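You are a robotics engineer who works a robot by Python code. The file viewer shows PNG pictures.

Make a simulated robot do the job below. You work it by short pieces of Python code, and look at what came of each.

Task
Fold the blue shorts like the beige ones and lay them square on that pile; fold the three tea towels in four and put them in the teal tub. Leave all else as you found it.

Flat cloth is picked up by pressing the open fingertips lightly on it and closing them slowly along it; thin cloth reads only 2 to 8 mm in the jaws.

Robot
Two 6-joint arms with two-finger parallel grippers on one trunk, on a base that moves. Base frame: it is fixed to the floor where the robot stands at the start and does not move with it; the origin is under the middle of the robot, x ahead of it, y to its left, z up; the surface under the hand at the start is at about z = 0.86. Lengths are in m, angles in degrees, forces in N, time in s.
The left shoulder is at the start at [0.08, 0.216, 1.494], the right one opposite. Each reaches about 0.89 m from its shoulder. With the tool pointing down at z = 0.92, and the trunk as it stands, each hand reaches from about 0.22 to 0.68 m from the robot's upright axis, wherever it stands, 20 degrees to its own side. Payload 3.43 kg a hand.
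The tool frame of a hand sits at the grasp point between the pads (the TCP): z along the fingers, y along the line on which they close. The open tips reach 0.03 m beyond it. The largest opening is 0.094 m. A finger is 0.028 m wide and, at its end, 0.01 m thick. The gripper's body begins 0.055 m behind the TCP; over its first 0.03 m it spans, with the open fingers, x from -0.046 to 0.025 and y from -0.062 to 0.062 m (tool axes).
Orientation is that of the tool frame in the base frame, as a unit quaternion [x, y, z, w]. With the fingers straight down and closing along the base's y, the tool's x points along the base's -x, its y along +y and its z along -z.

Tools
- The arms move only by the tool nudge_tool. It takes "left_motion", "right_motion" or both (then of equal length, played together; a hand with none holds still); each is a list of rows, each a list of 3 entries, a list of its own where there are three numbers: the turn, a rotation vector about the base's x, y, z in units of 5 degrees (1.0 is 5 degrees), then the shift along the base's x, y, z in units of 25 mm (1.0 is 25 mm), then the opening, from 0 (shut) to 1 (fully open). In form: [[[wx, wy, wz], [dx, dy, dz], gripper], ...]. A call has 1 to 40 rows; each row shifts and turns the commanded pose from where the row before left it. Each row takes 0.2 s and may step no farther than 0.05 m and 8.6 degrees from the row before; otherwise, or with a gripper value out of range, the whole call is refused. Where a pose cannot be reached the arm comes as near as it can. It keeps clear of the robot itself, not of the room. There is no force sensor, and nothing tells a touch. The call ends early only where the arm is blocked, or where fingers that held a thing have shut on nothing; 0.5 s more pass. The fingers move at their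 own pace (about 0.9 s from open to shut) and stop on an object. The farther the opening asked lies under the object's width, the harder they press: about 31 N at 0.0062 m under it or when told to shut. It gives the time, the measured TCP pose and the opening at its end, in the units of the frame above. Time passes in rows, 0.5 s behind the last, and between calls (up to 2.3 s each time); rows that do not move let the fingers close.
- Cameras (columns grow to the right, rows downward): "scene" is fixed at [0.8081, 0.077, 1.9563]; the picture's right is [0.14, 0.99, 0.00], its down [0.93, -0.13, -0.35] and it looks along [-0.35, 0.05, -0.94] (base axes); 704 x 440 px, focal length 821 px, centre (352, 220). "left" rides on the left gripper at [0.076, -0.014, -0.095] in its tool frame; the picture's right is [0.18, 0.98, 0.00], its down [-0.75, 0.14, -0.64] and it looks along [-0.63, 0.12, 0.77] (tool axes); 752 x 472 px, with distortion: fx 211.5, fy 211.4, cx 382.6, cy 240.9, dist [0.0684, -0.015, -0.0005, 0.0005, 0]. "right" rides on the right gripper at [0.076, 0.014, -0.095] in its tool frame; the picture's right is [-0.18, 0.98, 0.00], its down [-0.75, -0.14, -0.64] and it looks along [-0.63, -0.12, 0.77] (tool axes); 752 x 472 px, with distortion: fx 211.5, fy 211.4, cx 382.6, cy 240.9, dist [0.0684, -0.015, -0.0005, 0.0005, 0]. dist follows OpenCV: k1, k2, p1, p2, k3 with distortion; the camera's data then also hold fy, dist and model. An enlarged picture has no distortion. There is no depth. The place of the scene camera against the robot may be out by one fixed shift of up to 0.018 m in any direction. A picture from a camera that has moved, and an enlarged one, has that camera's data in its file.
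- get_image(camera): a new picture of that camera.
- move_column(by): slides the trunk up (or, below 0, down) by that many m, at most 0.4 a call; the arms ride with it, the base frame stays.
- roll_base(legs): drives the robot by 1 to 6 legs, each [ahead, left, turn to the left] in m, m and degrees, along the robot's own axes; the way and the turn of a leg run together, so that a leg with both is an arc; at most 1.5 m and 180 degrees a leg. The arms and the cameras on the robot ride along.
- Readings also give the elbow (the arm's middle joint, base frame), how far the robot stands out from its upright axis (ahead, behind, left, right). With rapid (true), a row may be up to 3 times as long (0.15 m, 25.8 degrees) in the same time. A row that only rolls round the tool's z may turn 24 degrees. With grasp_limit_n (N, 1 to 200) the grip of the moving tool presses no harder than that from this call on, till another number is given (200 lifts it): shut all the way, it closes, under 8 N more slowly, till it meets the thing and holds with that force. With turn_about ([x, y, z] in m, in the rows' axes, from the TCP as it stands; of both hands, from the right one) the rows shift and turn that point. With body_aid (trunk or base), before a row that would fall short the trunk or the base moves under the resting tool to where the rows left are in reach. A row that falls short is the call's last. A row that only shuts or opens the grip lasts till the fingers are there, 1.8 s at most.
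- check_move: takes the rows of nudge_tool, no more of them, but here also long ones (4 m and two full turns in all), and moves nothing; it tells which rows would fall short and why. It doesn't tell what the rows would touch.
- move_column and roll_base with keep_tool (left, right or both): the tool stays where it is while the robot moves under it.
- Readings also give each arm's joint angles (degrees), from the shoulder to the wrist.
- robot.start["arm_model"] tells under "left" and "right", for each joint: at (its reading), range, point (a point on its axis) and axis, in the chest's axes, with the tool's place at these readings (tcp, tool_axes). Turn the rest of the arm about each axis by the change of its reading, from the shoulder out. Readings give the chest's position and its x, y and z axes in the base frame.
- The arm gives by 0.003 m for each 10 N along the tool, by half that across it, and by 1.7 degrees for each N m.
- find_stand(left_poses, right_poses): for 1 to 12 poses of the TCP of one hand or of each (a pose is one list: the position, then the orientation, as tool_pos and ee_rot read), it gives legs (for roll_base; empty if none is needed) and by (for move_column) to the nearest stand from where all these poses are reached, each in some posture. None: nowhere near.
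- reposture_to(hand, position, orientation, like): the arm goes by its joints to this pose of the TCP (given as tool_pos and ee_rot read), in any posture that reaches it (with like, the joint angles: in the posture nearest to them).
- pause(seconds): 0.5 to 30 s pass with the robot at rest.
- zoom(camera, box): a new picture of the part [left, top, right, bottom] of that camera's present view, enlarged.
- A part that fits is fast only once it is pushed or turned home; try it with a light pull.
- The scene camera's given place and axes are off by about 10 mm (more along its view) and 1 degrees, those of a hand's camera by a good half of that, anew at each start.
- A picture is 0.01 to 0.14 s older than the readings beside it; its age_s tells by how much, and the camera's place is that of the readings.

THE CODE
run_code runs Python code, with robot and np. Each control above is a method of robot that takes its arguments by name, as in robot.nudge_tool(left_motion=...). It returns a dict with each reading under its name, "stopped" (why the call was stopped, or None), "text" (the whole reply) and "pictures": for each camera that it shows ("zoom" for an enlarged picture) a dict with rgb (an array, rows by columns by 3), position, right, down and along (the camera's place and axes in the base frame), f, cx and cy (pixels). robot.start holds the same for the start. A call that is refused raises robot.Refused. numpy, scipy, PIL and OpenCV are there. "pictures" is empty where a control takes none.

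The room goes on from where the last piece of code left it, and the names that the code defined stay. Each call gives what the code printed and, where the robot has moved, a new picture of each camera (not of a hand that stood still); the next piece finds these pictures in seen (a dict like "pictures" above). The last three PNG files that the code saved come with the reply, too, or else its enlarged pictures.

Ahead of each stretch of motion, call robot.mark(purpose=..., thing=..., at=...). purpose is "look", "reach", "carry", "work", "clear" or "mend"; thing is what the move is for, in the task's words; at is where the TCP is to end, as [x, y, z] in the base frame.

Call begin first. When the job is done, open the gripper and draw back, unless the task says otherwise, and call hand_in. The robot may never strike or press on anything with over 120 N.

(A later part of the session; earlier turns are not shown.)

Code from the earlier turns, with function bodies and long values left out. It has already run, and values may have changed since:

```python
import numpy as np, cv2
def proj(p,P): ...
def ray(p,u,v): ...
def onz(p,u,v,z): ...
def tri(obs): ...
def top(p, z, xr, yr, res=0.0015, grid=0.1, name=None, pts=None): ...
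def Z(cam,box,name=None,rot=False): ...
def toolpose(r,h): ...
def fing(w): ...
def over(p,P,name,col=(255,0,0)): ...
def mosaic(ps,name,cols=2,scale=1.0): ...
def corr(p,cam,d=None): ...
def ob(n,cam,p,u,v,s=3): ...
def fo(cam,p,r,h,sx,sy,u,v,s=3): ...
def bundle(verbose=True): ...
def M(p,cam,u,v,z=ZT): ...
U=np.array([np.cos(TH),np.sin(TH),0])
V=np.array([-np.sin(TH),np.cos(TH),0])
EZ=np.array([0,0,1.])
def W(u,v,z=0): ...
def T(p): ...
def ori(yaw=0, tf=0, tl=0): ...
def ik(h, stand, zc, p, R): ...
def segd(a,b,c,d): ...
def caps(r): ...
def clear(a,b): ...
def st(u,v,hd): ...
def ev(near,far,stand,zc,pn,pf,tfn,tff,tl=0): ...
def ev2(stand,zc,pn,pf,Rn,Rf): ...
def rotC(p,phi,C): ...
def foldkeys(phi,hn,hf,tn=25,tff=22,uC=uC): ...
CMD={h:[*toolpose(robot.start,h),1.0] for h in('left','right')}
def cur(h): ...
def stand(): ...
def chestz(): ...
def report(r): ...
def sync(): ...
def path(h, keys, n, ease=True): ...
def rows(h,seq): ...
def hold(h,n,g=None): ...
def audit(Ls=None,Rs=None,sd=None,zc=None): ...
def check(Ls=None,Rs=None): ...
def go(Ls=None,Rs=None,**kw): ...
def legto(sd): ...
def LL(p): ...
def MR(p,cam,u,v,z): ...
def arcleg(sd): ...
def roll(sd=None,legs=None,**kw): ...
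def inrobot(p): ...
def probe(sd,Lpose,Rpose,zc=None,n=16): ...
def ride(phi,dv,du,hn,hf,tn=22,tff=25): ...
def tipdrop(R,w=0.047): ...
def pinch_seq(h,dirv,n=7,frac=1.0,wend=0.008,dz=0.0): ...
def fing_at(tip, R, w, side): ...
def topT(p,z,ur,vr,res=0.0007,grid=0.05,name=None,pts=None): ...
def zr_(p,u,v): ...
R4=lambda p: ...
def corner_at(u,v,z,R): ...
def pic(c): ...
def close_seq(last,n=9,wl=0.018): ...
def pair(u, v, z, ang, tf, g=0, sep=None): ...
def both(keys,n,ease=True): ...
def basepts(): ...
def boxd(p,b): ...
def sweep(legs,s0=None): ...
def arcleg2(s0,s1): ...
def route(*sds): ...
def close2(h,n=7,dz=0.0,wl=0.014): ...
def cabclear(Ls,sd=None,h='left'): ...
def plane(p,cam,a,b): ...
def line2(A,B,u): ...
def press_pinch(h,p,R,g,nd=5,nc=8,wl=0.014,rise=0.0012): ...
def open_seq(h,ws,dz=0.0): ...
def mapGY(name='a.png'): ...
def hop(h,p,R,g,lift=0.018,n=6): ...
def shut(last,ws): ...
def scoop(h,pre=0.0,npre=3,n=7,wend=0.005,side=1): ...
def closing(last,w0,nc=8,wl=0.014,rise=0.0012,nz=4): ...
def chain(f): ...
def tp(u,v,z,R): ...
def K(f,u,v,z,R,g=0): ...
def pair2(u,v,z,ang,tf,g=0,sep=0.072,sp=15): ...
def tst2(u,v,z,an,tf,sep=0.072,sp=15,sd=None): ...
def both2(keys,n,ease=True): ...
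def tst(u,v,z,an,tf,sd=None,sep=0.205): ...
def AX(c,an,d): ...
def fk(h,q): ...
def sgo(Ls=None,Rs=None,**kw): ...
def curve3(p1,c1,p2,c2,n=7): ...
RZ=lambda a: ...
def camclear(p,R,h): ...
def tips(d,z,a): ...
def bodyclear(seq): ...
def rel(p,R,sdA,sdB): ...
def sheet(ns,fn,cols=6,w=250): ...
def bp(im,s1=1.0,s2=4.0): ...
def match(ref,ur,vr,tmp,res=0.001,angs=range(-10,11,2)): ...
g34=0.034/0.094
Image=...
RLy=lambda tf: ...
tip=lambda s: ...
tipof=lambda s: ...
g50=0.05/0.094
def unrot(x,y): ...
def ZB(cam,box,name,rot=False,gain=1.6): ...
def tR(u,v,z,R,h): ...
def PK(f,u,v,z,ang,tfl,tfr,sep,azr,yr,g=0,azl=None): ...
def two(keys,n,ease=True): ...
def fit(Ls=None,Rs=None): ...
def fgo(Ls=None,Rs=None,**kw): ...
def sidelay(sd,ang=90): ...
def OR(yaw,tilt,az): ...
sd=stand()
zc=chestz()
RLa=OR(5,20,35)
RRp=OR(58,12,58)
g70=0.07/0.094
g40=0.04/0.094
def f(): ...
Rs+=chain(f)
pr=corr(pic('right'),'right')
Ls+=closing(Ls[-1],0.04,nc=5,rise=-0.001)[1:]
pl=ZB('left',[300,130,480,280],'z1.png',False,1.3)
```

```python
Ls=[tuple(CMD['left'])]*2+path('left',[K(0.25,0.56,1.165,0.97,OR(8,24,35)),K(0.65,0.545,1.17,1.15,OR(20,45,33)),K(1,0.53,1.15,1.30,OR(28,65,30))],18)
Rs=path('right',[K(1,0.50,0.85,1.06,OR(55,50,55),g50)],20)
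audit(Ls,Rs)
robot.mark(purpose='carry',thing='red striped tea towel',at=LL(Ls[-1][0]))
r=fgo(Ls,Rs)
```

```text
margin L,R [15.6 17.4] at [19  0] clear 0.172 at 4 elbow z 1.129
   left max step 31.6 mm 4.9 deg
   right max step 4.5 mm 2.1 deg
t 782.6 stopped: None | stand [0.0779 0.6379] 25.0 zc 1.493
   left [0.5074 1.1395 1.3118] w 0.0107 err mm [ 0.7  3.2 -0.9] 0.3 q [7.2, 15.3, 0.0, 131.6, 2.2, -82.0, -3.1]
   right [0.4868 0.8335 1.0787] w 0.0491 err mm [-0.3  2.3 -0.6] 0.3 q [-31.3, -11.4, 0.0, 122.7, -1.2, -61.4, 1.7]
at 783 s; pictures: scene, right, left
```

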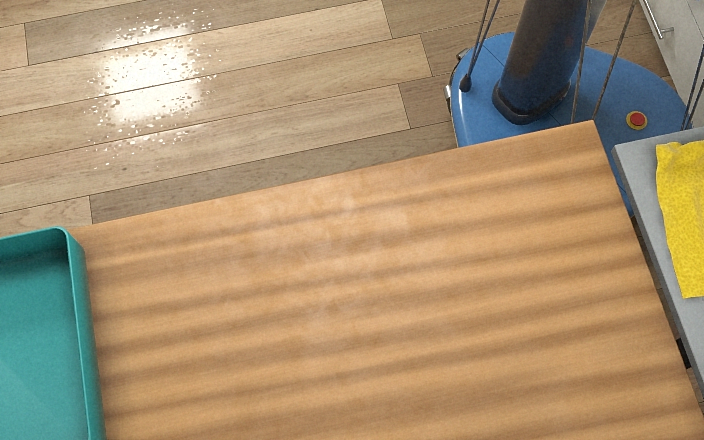

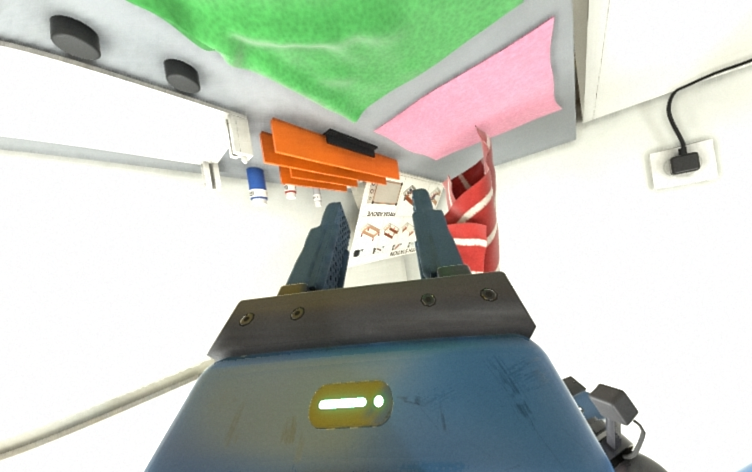

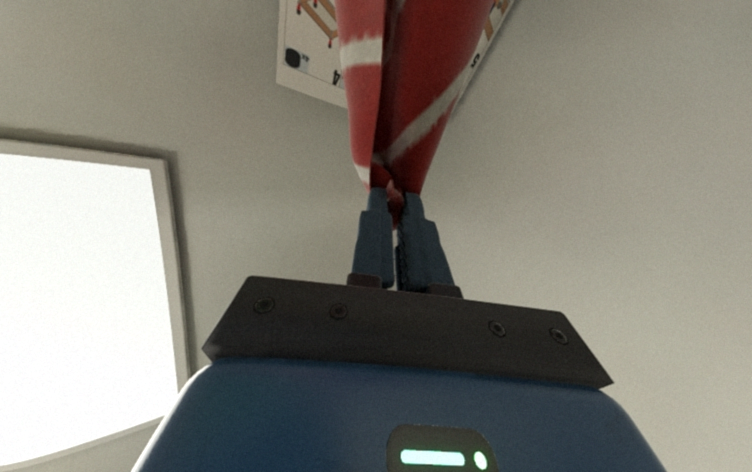

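```python
pr=ZB('right',[380,110,600,280],'z3.png',True,0.9)
pr0=corr(pic('right'),'right'); d=ray(pr0,477,126); tl_=tipof(CMD['left'])
t=((tl_-pr0['position'])[:2]@d[:2])/(d[:2]@d[:2]); print(T(pr0['position']+t*d),T(tl_))
```

```text
[0.5092 1.1556 0.8933] [0.53 1.15 1.3 ]
at 787 s; pictures: z3.png
```

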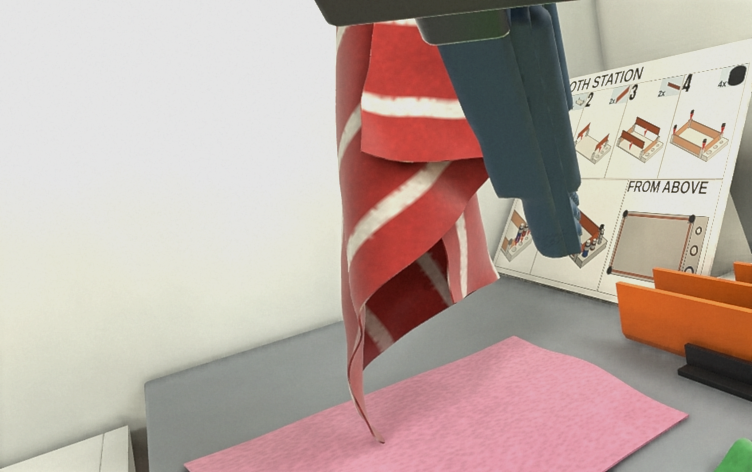

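```python
Ls=path('left',[K(0.5,0.54,1.11,1.36,OR(26,73,27)),K(1,0.571,1.0,1.375,OR(20,75,18))],8)
Rs=path('right',[K(1,0.50,0.74,1.08,OR(45,62,45),g50)],8)
audit(Ls,Rs)
sdW=st(0.065,0.03,0)
legs=route(st(0.025,0.59,3),st(0.035,0.15,0),sdW); print(sweep(legs))
assert min(sweep(legs).values())>0.04
robot.mark(purpose='carry',thing='red striped tea towel',at=LL(rel(*Ls[-1][:2],stand(),sdW)[0]))
r=fgo(Ls,Rs)
r=roll(legs=legs)
print(T(tipof(CMD['left'])),T(tipof(CMD['right'])))
```

```text
margin L,R [ 7.6 14.4] at [6 7] clear 0.183 at 0 elbow z 1.132
   left max step 31.5 mm 2.5 deg
   right max step 17.1 mm 2.4 deg
{'legR': 0.254, 'legL': 0.054, 'cab': 0.069}
t 789.3 stopped: None | stand [0.0779 0.6379] 25.0 zc 1.493
   left [0.544  0.9941 1.3815] w 0.0109 err mm [ 0.3  3.1 -1.3] 0.3 q [-12.6, 17.1, 0.0, 139.9, -5.3, -82.2, 4.4]
   right [0.4813 0.7239 1.0936] w 0.0491 err mm [-0.2  2.6 -0.5] 0.3 q [-22.2, -31.6, 0.0, 132.8, -2.8, -39.3, 3.2]
legs [[-0.063, -0.034, -22.0], [-0.002, -0.44, -3.0], [0.03, -0.12, 0.0]]
t 795.5 stopped: None | stand [0.0656 0.0291] -0.3 zc 1.493
   left [0.6364 0.1502 1.3816] w 0.0112 err mm [0. 0. 0.] 0.0 q [-12.7, 17.1, 0.0, 139.9, -5.5, -82.2, 4.2]
   right [ 0.4648 -0.0667  1.0932] w 0.0491 err mm [0. 0. 0.] 0.0 q [-22.2, -31.5, 0.0, 132.7, -2.8, -39.3, 3.1]
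[0.6651 0.1466 1.3737] [ 0.4897 -0.0576  1.0791]
at 796 s; pictures: scene, right, left
```

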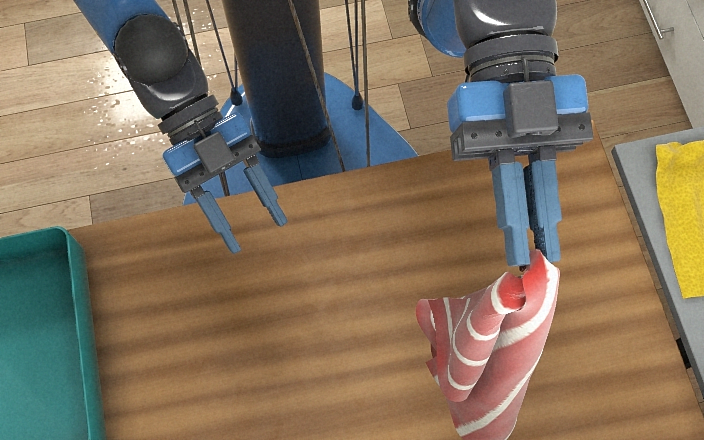

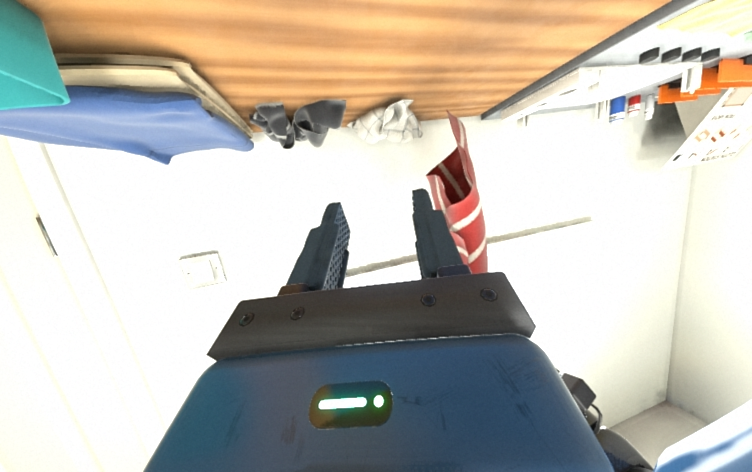

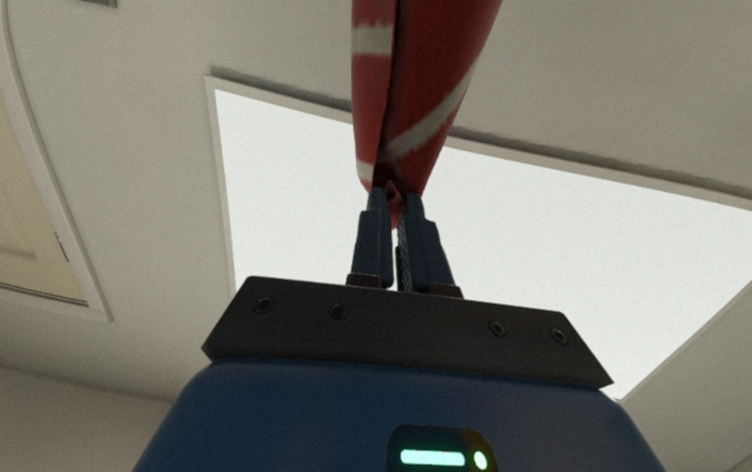

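```python
ps=ZB('scene',[390,235,590,440],'z2.png',False,1); pr=ZB('right',[380,100,540,280],'z3.png',True,0.9); pl=ZB('left',[300,0,540,230],'z1.png',True,1.5)
```

```text
at 800 s; pictures: z2.png, z3.png, z1.png
```

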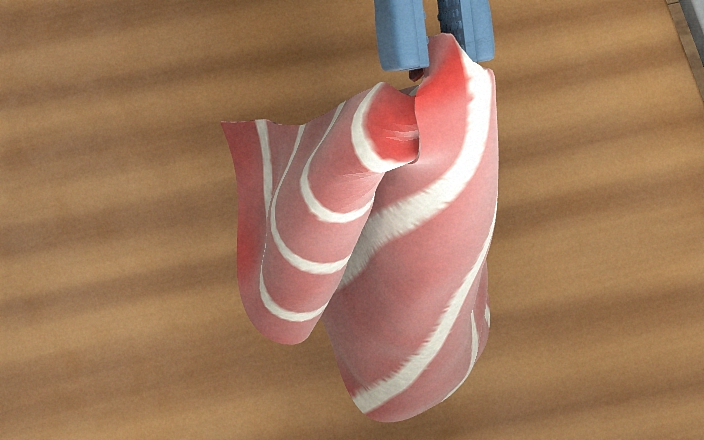

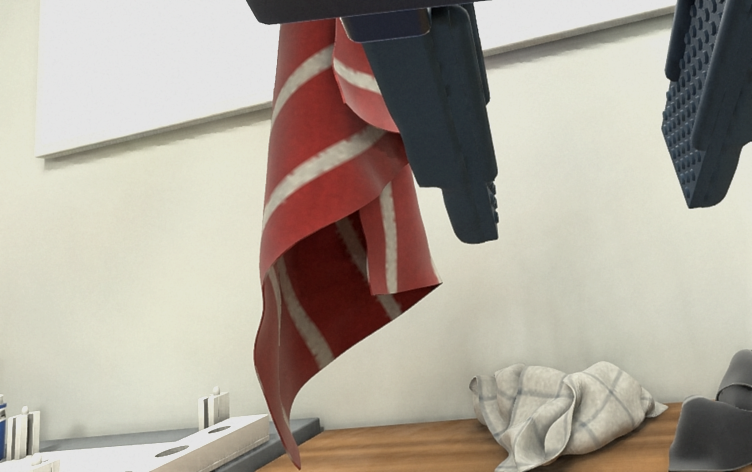

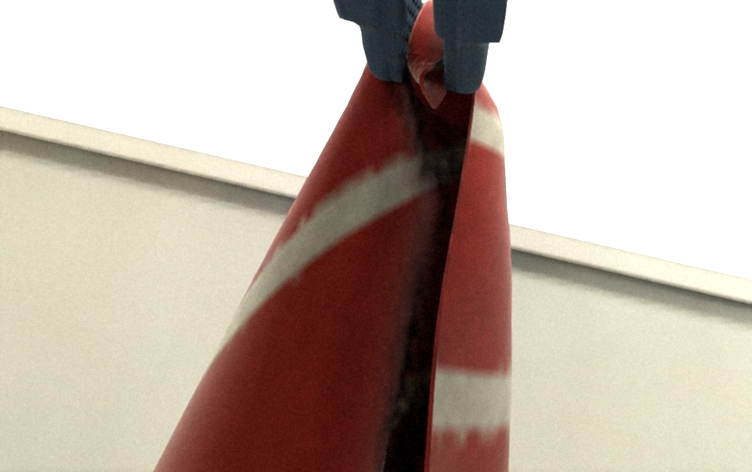

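```python
X,e=tri([(ps,220,122),(pr,*unrot(343,100))]); print('corner',T(X),e, np.linalg.norm(X-tipof(CMD['left'])))
for x in curve3(pr,[unrot(*q) for q in[(343,100),(360,117),(380,129),(398,134)]],ps,[(220,122),(232,160),(238,220),(240,290),(255,330),(290,345)],4): print('low',x)
for x in curve3(pr,[unrot(*q) for q in[(343,100),(337,75),(333,50),(336,22)]],ps,[(220,122),(260,120),(300,125),(340,102),(380,82)],4): print('up',x)
for q in[(372,293),(442,283),(299,468)]:
    d=ray(pr,*unrot(*q)); tl_=tipof(CMD['left']); t=((tl_-pr['position'])[:2]@d[:2])/(d[:2]@d[:2]); Y=pr['position']+t*d; print(q,T(Y),round(float(np.linalg.norm(Y-tl_)),3))
```

```text
corner [0.6106 0.1064 1.1527] [0.0007400889048009714, 0.0007400889048011007] 0.2312156134279368
low (array([0.6106, 0.1064, 1.1527]), 0.0007)
low (array([0.6261, 0.1078, 1.1452]), 0.0001)
low (array([0.6435, 0.1062, 1.1394]), 0.0003)
low (array([0.658 , 0.1036, 1.1373]), 0.0002)
up (array([0.6119, 0.1084, 1.1535]), 0.0001)
up (array([0.6178, 0.115 , 1.1709]), 0.0001)
up (array([0.6254, 0.1223, 1.19  ]), 0.0)
up (array([0.6328, 0.1242, 1.211 ]), 0.0001)
(372, 293) [0.6698 0.1399 1.0406] 0.333
(442, 283) [0.6901 0.1008 1.0391] 0.339
(299, 468) [0.6393 0.1757 0.952 ] 0.424
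at 800 s; pictures: none, as the robot has not moved
```

```python
Ra=RZ(12)*ori(0,77,0); g32=0.032/0.094
Rs=path('right',[K(0.55,0.565,0.085,1.168,RZ(14)*ori(0,75,0),g34),K(0.75,0.595,0.101,1.168,Ra,g32),K(1,0.637,0.110,1.159,Ra,g32)],14)
audit(None,Rs)
robot.mark(purpose='reach',thing='red striped tea towel: second corner',at=LL(Rs[-1][0]))
r=fgo(None,Rs)
ps=ZB('scene',[370,235,570,400],'z2.png',False,1); pr=ZB('right',[290,130,480,280],'z3.png',True,1.0)
```

```text
margin L,R [ 7.5 14.2] at [0 0] clear 0.052 at 10 elbow z 1.129
   right max step 28.7 mm 2.2 deg
t 804.3 stopped: None | stand [0.0669 0.0333] -0.1 zc 1.493
   left [0.6358 0.1536 1.3816] w 0.0112 err mm [-0.9  3.3  0. ] 0.2 q [-12.6, 17.1, 0.0, 139.9, -5.4, -82.2, 4.2]
   right [0.6077 0.1064 1.1663] w 0.032 err mm [-1.   2.4  0.6] 0.1 q [-43.4, 3.1, 0.0, 107.9, -44.7, -45.8, 42.4]
at 806 s; pictures: scene, right, z2.png, z3.png
```

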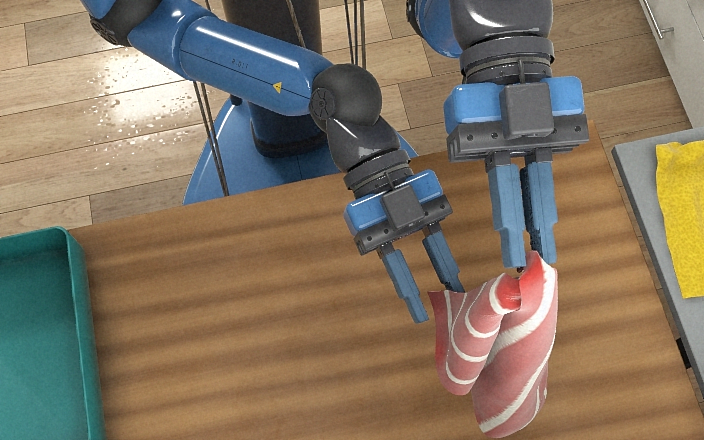

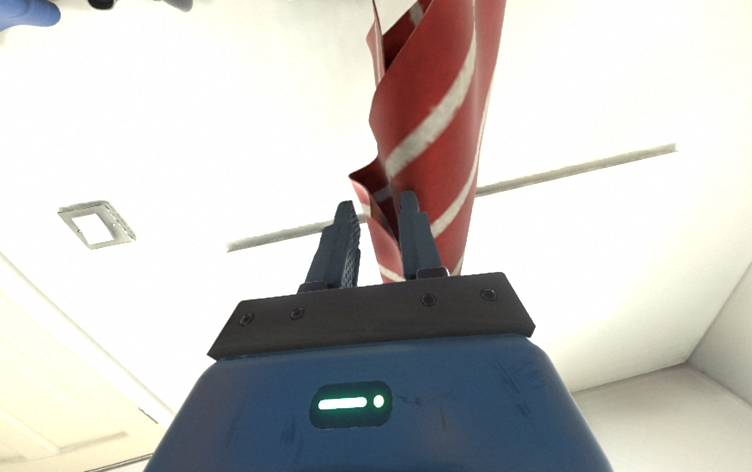

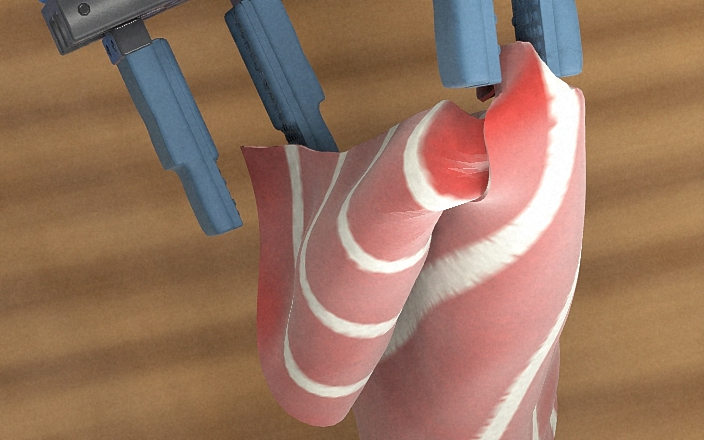

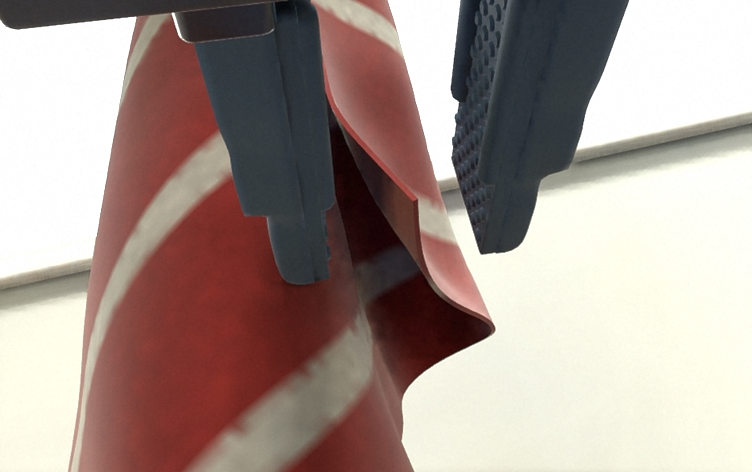

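```python
p,R,g=CMD['right']; p2=p+R.apply([0,0,0.003])
Rs=[(p2,R,0.02/0.094),(p2,R,0.012/0.094),(p2,R,0),(p2,R,0),(p2,R,0)]
robot.mark(purpose='reach',thing='red striped tea towel: second corner',at=LL(p2))
r=fgo(None,Rs)
print(T(tipof(CMD['left'])),T(tipof(CMD['right'])),np.linalg.norm(tipof(CMD['left'])-tipof(CMD['right'])))
Ls=path('left',[K(0.5,0.665,0.17,1.32,OR(0,68,0)),K(1,0.64,0.185,1.27,OR(15,58,10))],14)
Rs=path('right',[K(0.5,0.645,0.02,1.19,OR(55,62,35)),K(1,0.69,-0.01,1.27,OR(105,56,15))],14)
audit(Ls,Rs); print([round(float(np.linalg.norm(tipof(a)-tipof(b))),3) for a,b in zip(Ls,Rs)])
```

```text
t 808.9 stopped: None | stand [0.0669 0.0333] -0.1 zc 1.493
   left [0.6359 0.1537 1.3816] w 0.0112 err mm [-0.8  3.4  0. ] 0.2 q [-12.6, 17.1, 0.0, 139.9, -5.4, -82.2, 4.2]
   right [0.61   0.1064 1.1658] w 0.0018 err mm [-1.4  1.7  0.7] 0.2 q [-43.1, 3.3, 0.0, 107.6, -44.4, -45.6, 42.2]
[0.6651 0.1466 1.3737] [0.6399 0.1106 1.1583] 0.21986273073918344
margin L,R [ 7.7 22.7] at [ 0 10] clear 0.081 at 13 elbow z 1.13
   left max step 9.0 mm 2.7 deg
   right max step 18.5 mm 10.3 deg
[0.217, 0.213, 0.21, 0.207, 0.205, 0.203, 0.199, 0.195, 0.191, 0.19, 0.19, 0.193, 0.197, 0.201]
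at 809 s; pictures: scene, right
```

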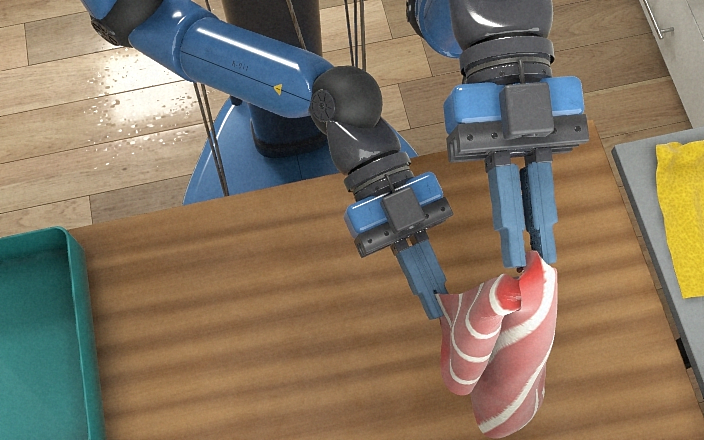

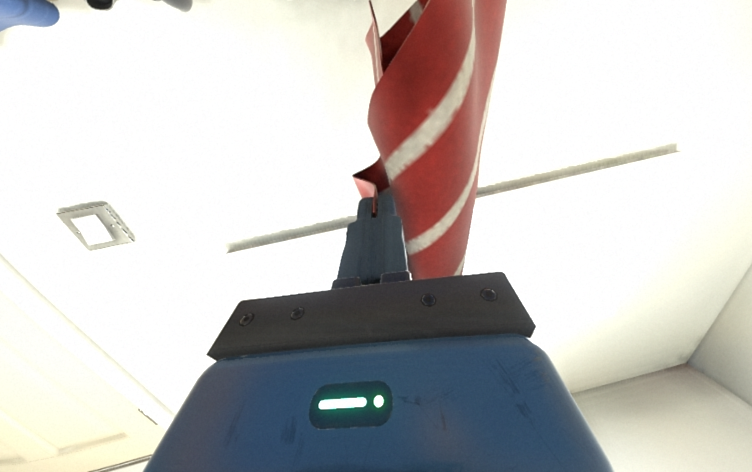

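```python
Ls=path('left',[K(0.5,0.675,0.13,1.33,OR(-8,68,-8)),K(1,0.69,0.045,1.265,OR(-28,56,-22))],16)
Rs=path('right',[K(0.5,0.61,-0.01,1.195,OR(40,62,22)),K(1,0.59,-0.127,1.27,OR(62,58,-15))],16)
audit(Ls,Rs); print([round(float(np.linalg.norm(tipof(a)-tipof(b))),3) for a,b in zip(Ls,Rs)])
robot.mark(purpose='work',thing='red striped tea towel: spread it',at=LL(Rs[-1][0]))
r=fgo(Ls,Rs)
robot.pause(seconds=0.6)
ps=ZB('scene',[150,220,470,440],'z2.png',False,1)
```

```text
margin L,R [7.7 4.3] at [ 0 15] clear 0.075 at 0 elbow z 1.129
   left max step 14.9 mm 3.3 deg
   right max step 20.0 mm 7.3 deg
[0.218, 0.215, 0.212, 0.21, 0.207, 0.205, 0.205, 0.205, 0.205, 0.204, 0.202, 0.2, 0.199, 0.198, 0.198, 0.199]
t 812.9 stopped: None | stand [0.0669 0.0333] -0.1 zc 1.493
   left [0.6661 0.0576 1.2814] w 0.0112 err mm [-1.2  3.2 -0.4] 0.3 q [-18.7, 20.1, 0.0, 122.5, 2.8, -86.4, -7.9]
   right [ 0.5654 -0.1185  1.287 ] w 0.0018 err mm [-0.2  1.9  1.1] 0.3 q [-24.3, 7.9, 0.0, 142.4, -32.6, -97.9, -58.8]
at 815 s; pictures: scene, right, left, z2.png
```

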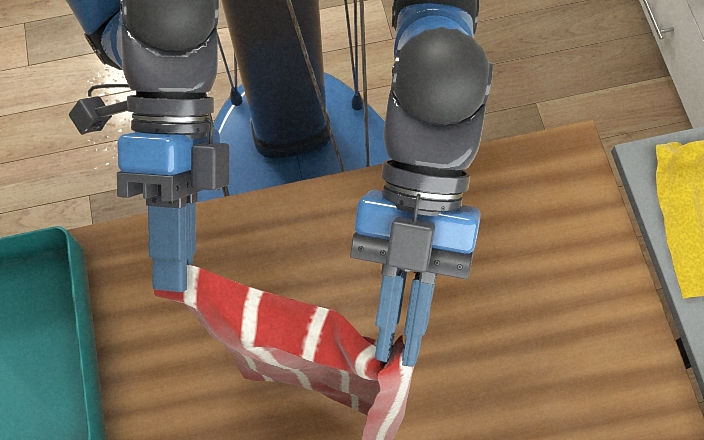

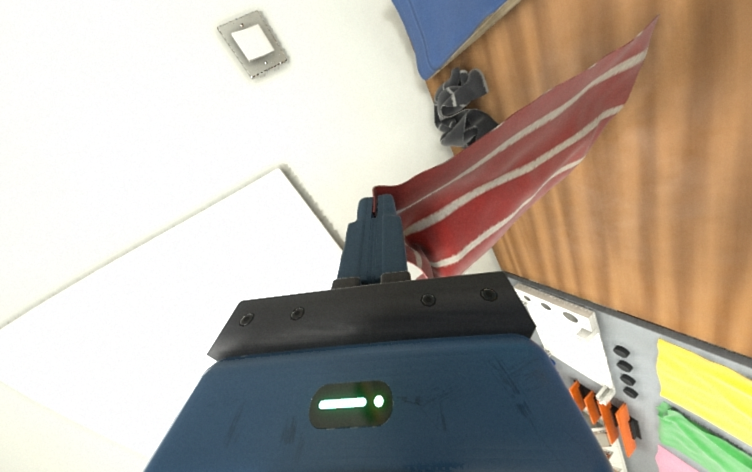

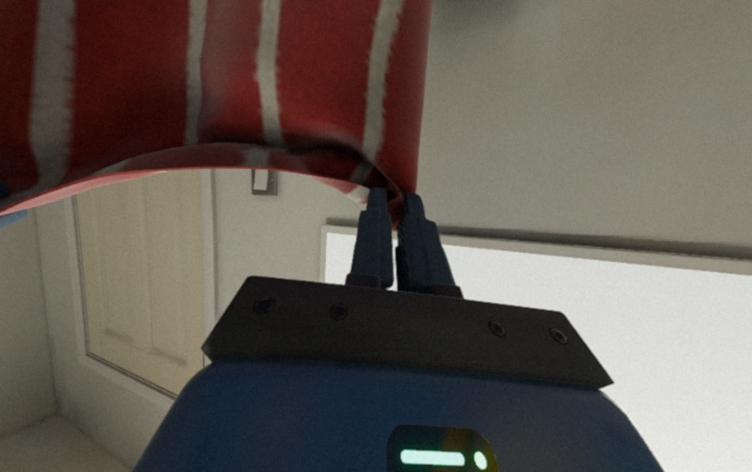

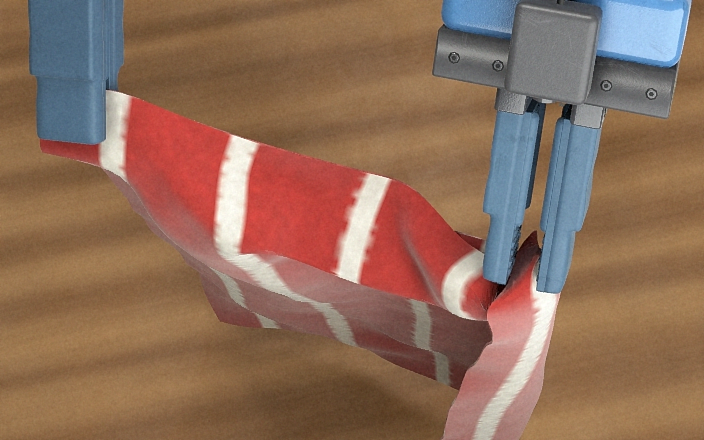

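```python
def PP(f,cu,cv,z,ang,sep,yl,tl,al,yr,tr,ar,g=0,dzl=0,dfl=0):
    a=np.radians(ang); l=np.array([-np.sin(a),np.cos(a)])*sep/2; fw=np.array([np.cos(a),np.sin(a)])*dfl
    return K(f,cu+l[0]+fw[0],cv+l[1]+fw[1],z+dzl,OR(ang+yl,tl,al),g),K(f,cu-l[0],cv-l[1],z,OR(ang+yr,tr,ar),g)
keys=[PP(0.25,0.675,-0.15,1.235,-52,0.208,45,48,-35,90,50,-25),PP(0.38,0.66,-0.15,1.165,-55,0.21,50,42,-35,90,43,-30),PP(0.7,0.555,-0.015,0.99,-55,0.21,40,26,-35,90,30,-25),PP(1,0.455,0.112,0.876,-55,0.21,20,10,-30,90,18,-5)]
Ls,Rs=two(keys,28)
audit(Ls,Rs); print([round(float(np.linalg.norm(tipof(a)-tipof(b))),3) for a,b in zip(Ls,Rs)][::3]); print(ik('right',stand(),chestz(),*Rs[-1][:2])['q'])
robot.mark(purpose='work',thing='red striped tea towel: lay it flat',at=LL(Rs[-1][0]))
r=fgo(Ls,Rs)
```

```text
margin L,R [28.5  4.2] at [0 1] clear 0.067 at 27 elbow z 1.129
   left max step 37.7 mm 4.2 deg
   right max step 37.2 mm 3.2 deg
[0.199, 0.202, 0.208, 0.208, 0.211, 0.211, 0.21, 0.21, 0.21, 0.21]
[-58.07187131 -11.28285314   0.         102.3412312  -16.10316482
 -82.94425954  23.82197978]
t 821.8 stopped: None | stand [0.0669 0.0333] -0.1 zc 1.493
   left [0.5367 0.178  0.9065] w 0.0112 err mm [-0.1  3.2  1. ] 0.3 q [-7.6, 1.0, 0.0, 91.5, 3.9, -83.2, -27.3]
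   right [0.3594 0.0544 0.9051] w 0.0018 err mm [-0.5  1.8  0.6] 0.3 q [-58.6, -10.4, 0.0, 101.8, -16.0, -83.4, 23.9]
at 822 s; pictures: scene, right, left
```

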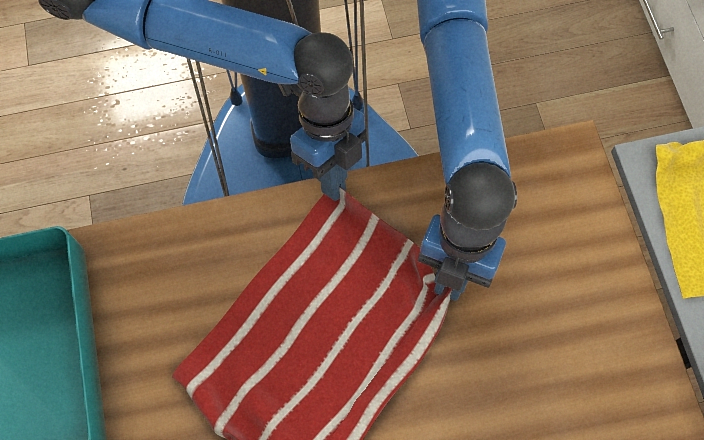

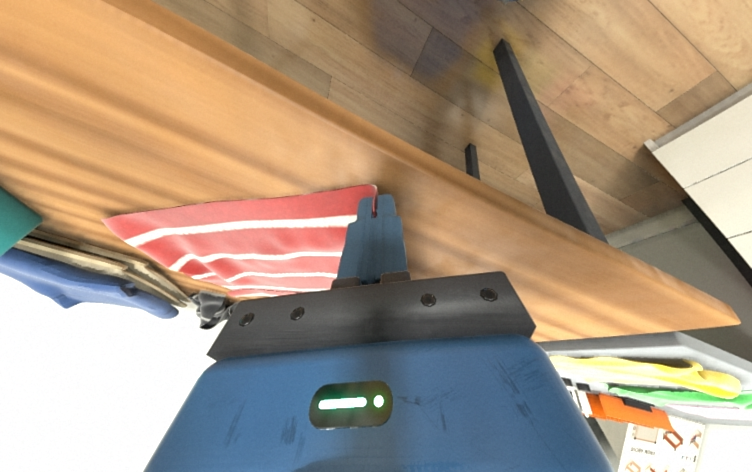

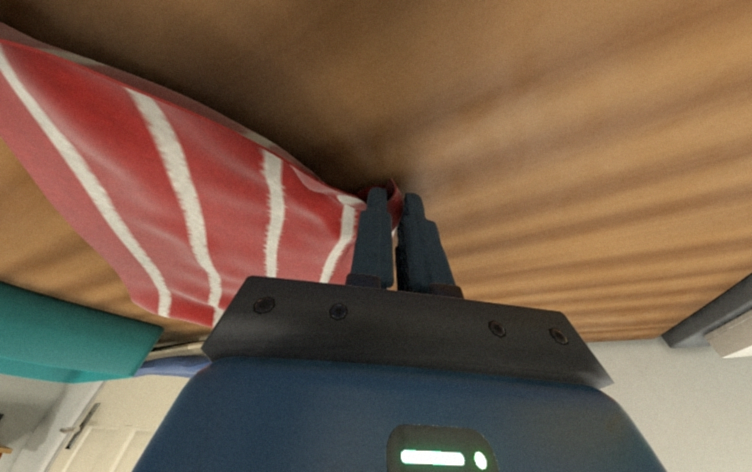

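```python
pL,RL_,_=CMD['left']
Ls=[(pL,RL_,0.3),(pL,RL_,g50),(pL,RL_,g50)]
def f():
    CMD['left']=list(Ls[-1])
    return path('left',[K(0.35,0.535,0.18,0.915,RL_,g50),K(1,0.62,0.22,0.98,OR(-50,20,-25),g50)],8)
Ls+=chain(f); audit(Ls,None)
robot.mark(purpose='clear',thing='red striped tea towel',at=LL(Ls[-1][0]))
r=fgo(Ls,None)
ps=ZB('scene',[280,220,500,440],'z2.png',False,1)
topT(corr(pic('left'),'left'),0.863,(0.33,0.82),(-0.28,0.26),0.0008,0.05,'t1.png')
```

```text
margin L,R [22.2 32.1] at [7 0] clear 0.067 at 0 elbow z 1.131
   left max step 27.0 mm 4.9 deg
t 825.5 stopped: None | stand [0.0669 0.0333] -0.1 zc 1.493
   left [0.6108 0.2269 1.0087] w 0.0502 err mm [-0.2  2.5  0.5] 0.2 q [1.8, 8.1, 0.0, 99.7, 8.8, -90.0, -50.2]
   right [0.3594 0.0543 0.9051] w 0.0018 err mm [-0.5  1.7  0.6] 0.3 q [-58.6, -10.4, 0.0, 101.8, -16.0, -83.4, 23.9]
at 825 s; pictures: scene, left, z2.png, t1.png
```

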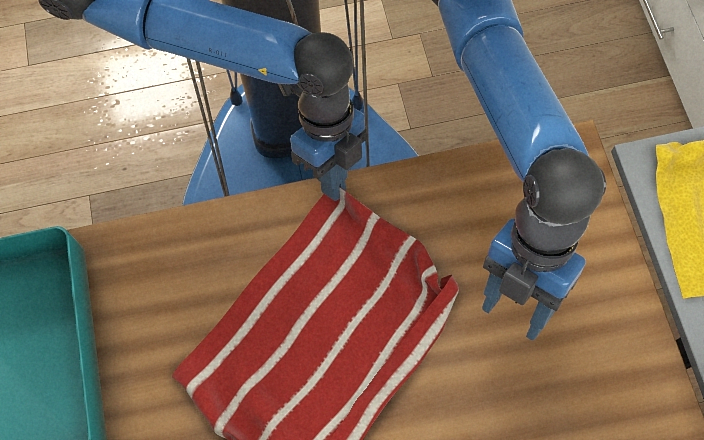

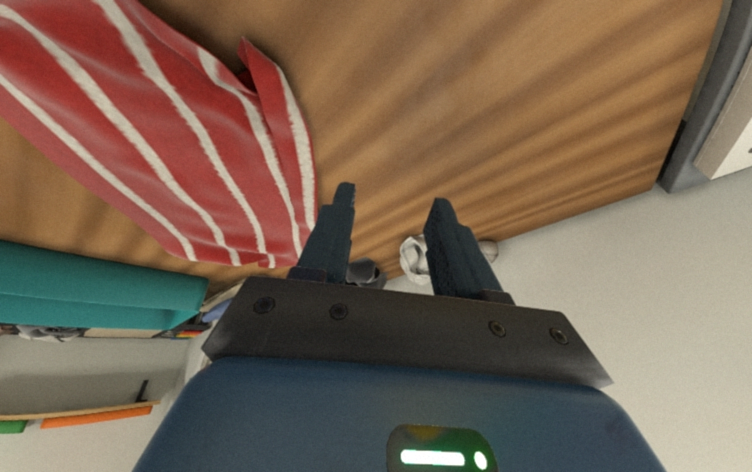

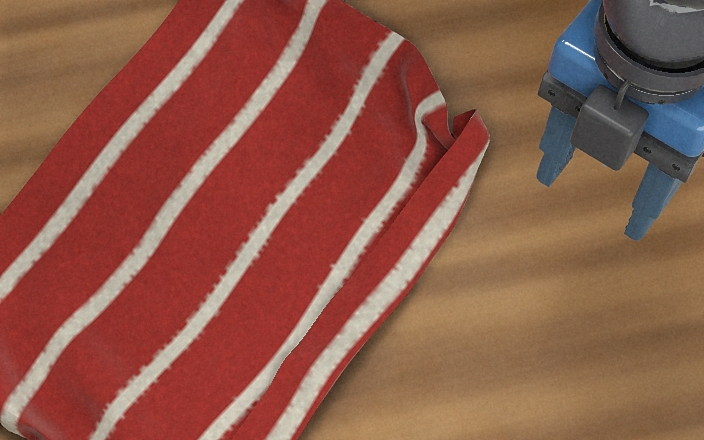

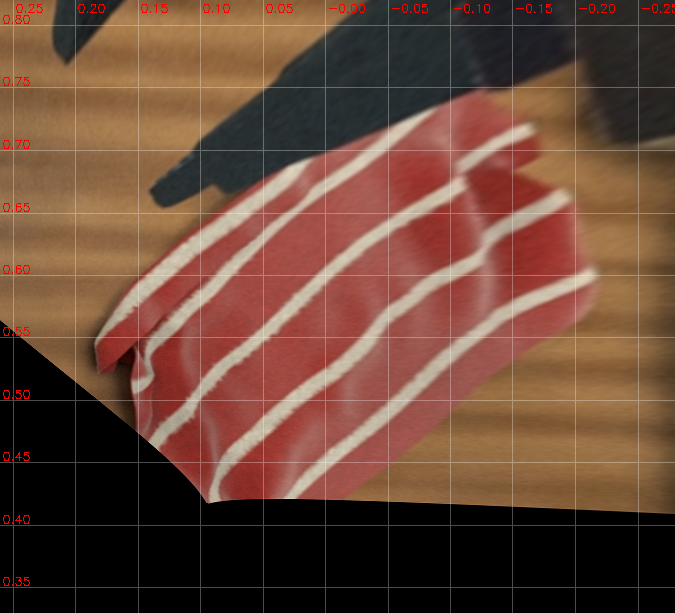

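```python
def topR(p,z,c,ang,hf=0.24,hl=0.2,res=0.0008,grid=0.05,name=None,gain=1.0):
    a=np.radians(ang); f=np.array([np.cos(a),np.sin(a)]); l=np.array([-np.sin(a),np.cos(a)])
    F=np.arange(hf,-hf,-res); L=np.arange(hl,-hl,-res); FF,LLm=np.meshgrid(F,L,indexing='ij')
    uu=c[0]+FF*f[0]+LLm*l[0]; vv=c[1]+FF*f[1]+LLm*l[1]
    P=uu[...,None]*U+vv[...,None]*V+z*EZ; q=np.nan_to_num(proj(p,P),nan=-9).astype(np.float32)
    im=cv2.remap(np.clip(p['rgb']*gain,0,255).astype(np.uint8),q[...,0],q[...,1],cv2.INTER_LINEAR)
    if grid:
        ov=im.copy()
        for x in np.arange(-0.3,0.301,grid):
            i=int(round((hf-x)/res)); j=int(round((hl-x)/res))
            cv2.line(ov,(0,i),(im.shape[1],i),(0,255,255),1); cv2.line(ov,(j,0),(j,im.shape[0]),(0,255,255),1)
        im=cv2.addWeighted(im,0.72,ov,0.28,0)
        for x in np.arange(-0.3,0.301,grid):
            i=int(round((hf-x)/res)); j=int(round((hl-x)/res))
            cv2.putText(im,'%.2f'%(x+0),(2,i-2),0,0.36,(255,255,0),1); cv2.putText(im,'%.2f'%(x+0),(j+2,11),0,0.36,(255,255,0),1)
    if name: Image.fromarray(im).save(name)
    return im
def FL(c,ang,f,l):
    a=np.radians(ang); return (c[0]+f*np.cos(a)-l*np.sin(a),c[1]+f*np.sin(a)+l*np.cos(a))
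def views(c,ang,cams=('scene','left','right'),z=0.863,name='t1.png',**kw):
    ims=[topR(corr(pic(k),k),z,c,ang,**kw) for k in cams]; Image.fromarray(np.hstack(ims)).save(name)
c0=(0.56,-0.01); a0=-52
views(c0,a0,('scene','left'))
pl=ZB('left',[150,190,350,290],'z1.png',True,1.2)
```

```text
at 825 s; pictures: t1.png, z1.png
```

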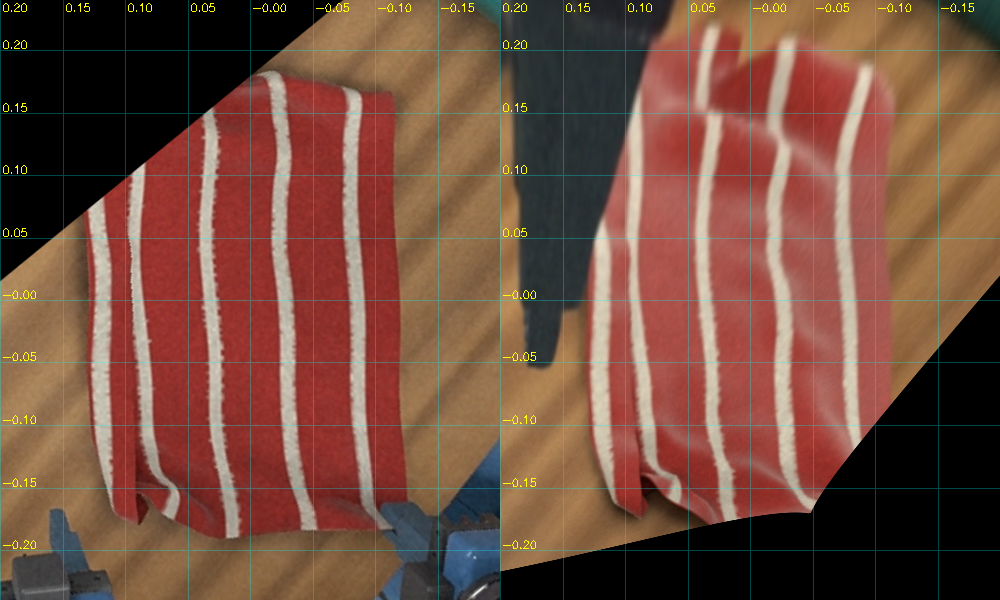

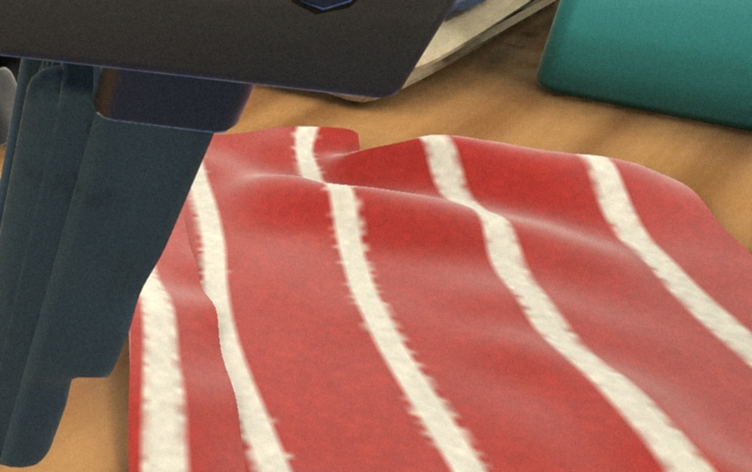

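```python
ps=ZB('scene',[160,350,290,440],'z2.png',False,1.2); pr=ZB('right',[90,195,260,305],'z3.png',False,0.85)
```

```text
at 825 s; pictures: z2.png, z3.png
```

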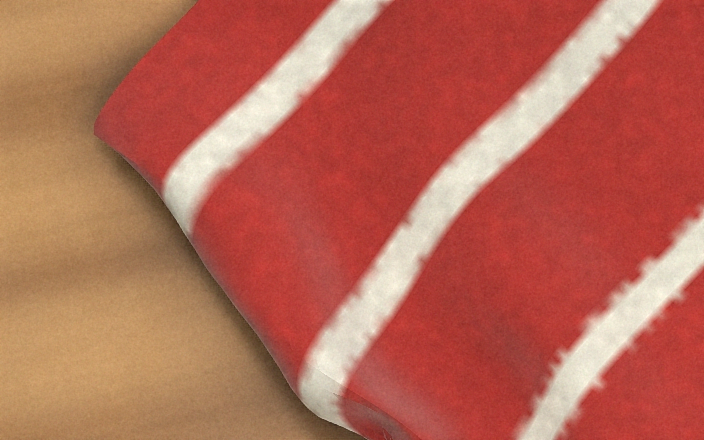

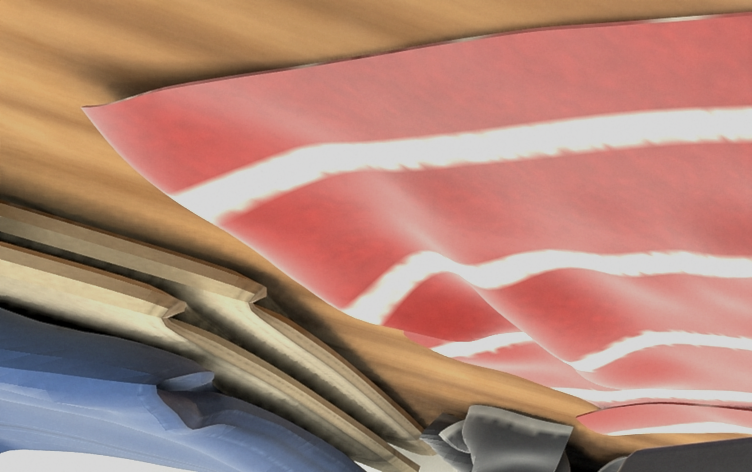

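```python
sdW=st(0.125,-0.02,0); legs=route(sdW); print(sweep(legs))
pR,RR_,_=CMD['right']; t0=T(tipof(CMD['right']))
f_=np.array([np.cos(np.radians(-55)),np.sin(np.radians(-55))])
Rs=[(pR-EZ*0.003,RR_,0.15),(pR-EZ*0.006,RR_,0.22)]
def f():
    CMD['right']=list(Rs[-1])
    a=path('right',[K(1,*(t0[:2]-0.035*f_),0.869,RR_,0.22)],3); CMD['right']=list(a[-1])
    return a+path('right',[K(0.3,0.37,0.05,0.92,RR_,0.3),K(1,0.52,-0.06,0.96,OR(35,8,10),0.9)],9)
Rs+=chain(f); audit(None,Rs)
robot.mark(purpose='clear',thing='red striped tea towel',at=LL(Rs[-1][0]))
r=fgo(None,Rs)
robot.mark(purpose='reach',thing='red striped tea towel: its turned strip',at=LL(rel(*CMD['right'][:2],stand(),sdW)[0]))
r=roll(legs=legs)
views(c0,a0)
```

```text
{'legR': 0.182, 'legL': 0.074, 'cab': 0.703}
margin L,R [25.4 15.3] at [ 0 13] clear 0.065 at 4 elbow z 1.129
   right max step 38.6 mm 2.4 deg
Traceback (most recent call last):
  File "code292", line 12, in <module>
    r=fgo(None,Rs)
  File "code241", line 17, in fgo
    a,b=fit(Ls,Rs); return _sgo(a,b,**kw)
                           ~~~~^^^^^^^^^^
  File "code125", line 6, in sgo
    if 'every row is in reach' not in t: raise RuntimeError(t[:600])
                                         ^^^^^^^^^^^^^^^^^^^^^^^^^^^
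RuntimeError: right hand would fall short: row 4, 5 (row 4: the arm would meet the robot's body; short by 0.005 m and 0.0 degrees; another posture of the arm reaches the last pose; with body_aid the robot looks for a place from which the rows are in reach)
at 825 s; pictures: scene
```

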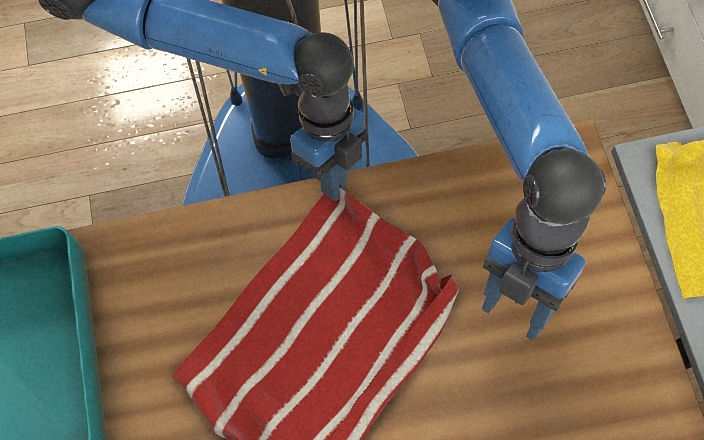

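```python
Rs=[(pR-EZ*0.003,RR_,0.15),(pR-EZ*0.006,RR_,0.22)]
def f():
    CMD['right']=list(Rs[-1]); R1=OR(35,3,-5)
    a=path('right',[K(1,*(t0[:2]-0.035*f_),0.866,R1,0.22)],4); CMD['right']=list(a[-1])
    return a+path('right',[K(0.3,0.365,0.065,0.915,R1,0.3),K(1,0.52,-0.06,0.96,OR(35,8,10),0.9)],9)
Rs+=chain(f); audit(None,Rs)
robot.mark(purpose='clear',thing='red striped tea towel',at=LL(Rs[-1][0]))
r=fgo(None,Rs)
robot.mark(purpose='reach',thing='red striped tea towel: its turned strip',at=LL(rel(*CMD['right'][:2],stand(),sdW)[0]))
r=roll(legs=legs)
views(c0,a0)
```

```text
margin L,R [25.4 12.7] at [ 0 11] clear 0.078 at 6 elbow z 1.129
   right max step 41.9 mm 4.5 deg
t 829.0 stopped: None | stand [0.0669 0.0333] -0.1 zc 1.493
   left [0.6107 0.227  1.0087] w 0.0502 err mm [-0.3  2.6  0.5] 0.2 q [1.8, 8.1, 0.0, 99.8, 8.7, -89.9, -50.1]
   right [ 0.5154 -0.0588  0.9905] w 0.085 err mm [-0.7  1.9  0.8] 0.2 q [-19.9, 2.1, 0.0, 105.6, -1.5, -100.1, -15.6]
legs [[0.058, -0.053, 0.1]]
t 830.8 stopped: None | stand [ 0.1216 -0.026 ] -0.1 zc 1.4929
   left [0.6698 0.1718 1.0081] w 0.0502 err mm [0. 0. 0.] 0.0 q [1.8, 8.1, 0.0, 99.7, 8.7, -89.9, -50.1]
   right [ 0.5745 -0.114   0.9896] w 0.085 err mm [0. 0. 0.] 0.0 q [-20.0, 2.1, 0.0, 105.6, -1.5, -100.0, -15.5]
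at 831 s; pictures: scene, right, left, t1.png
```

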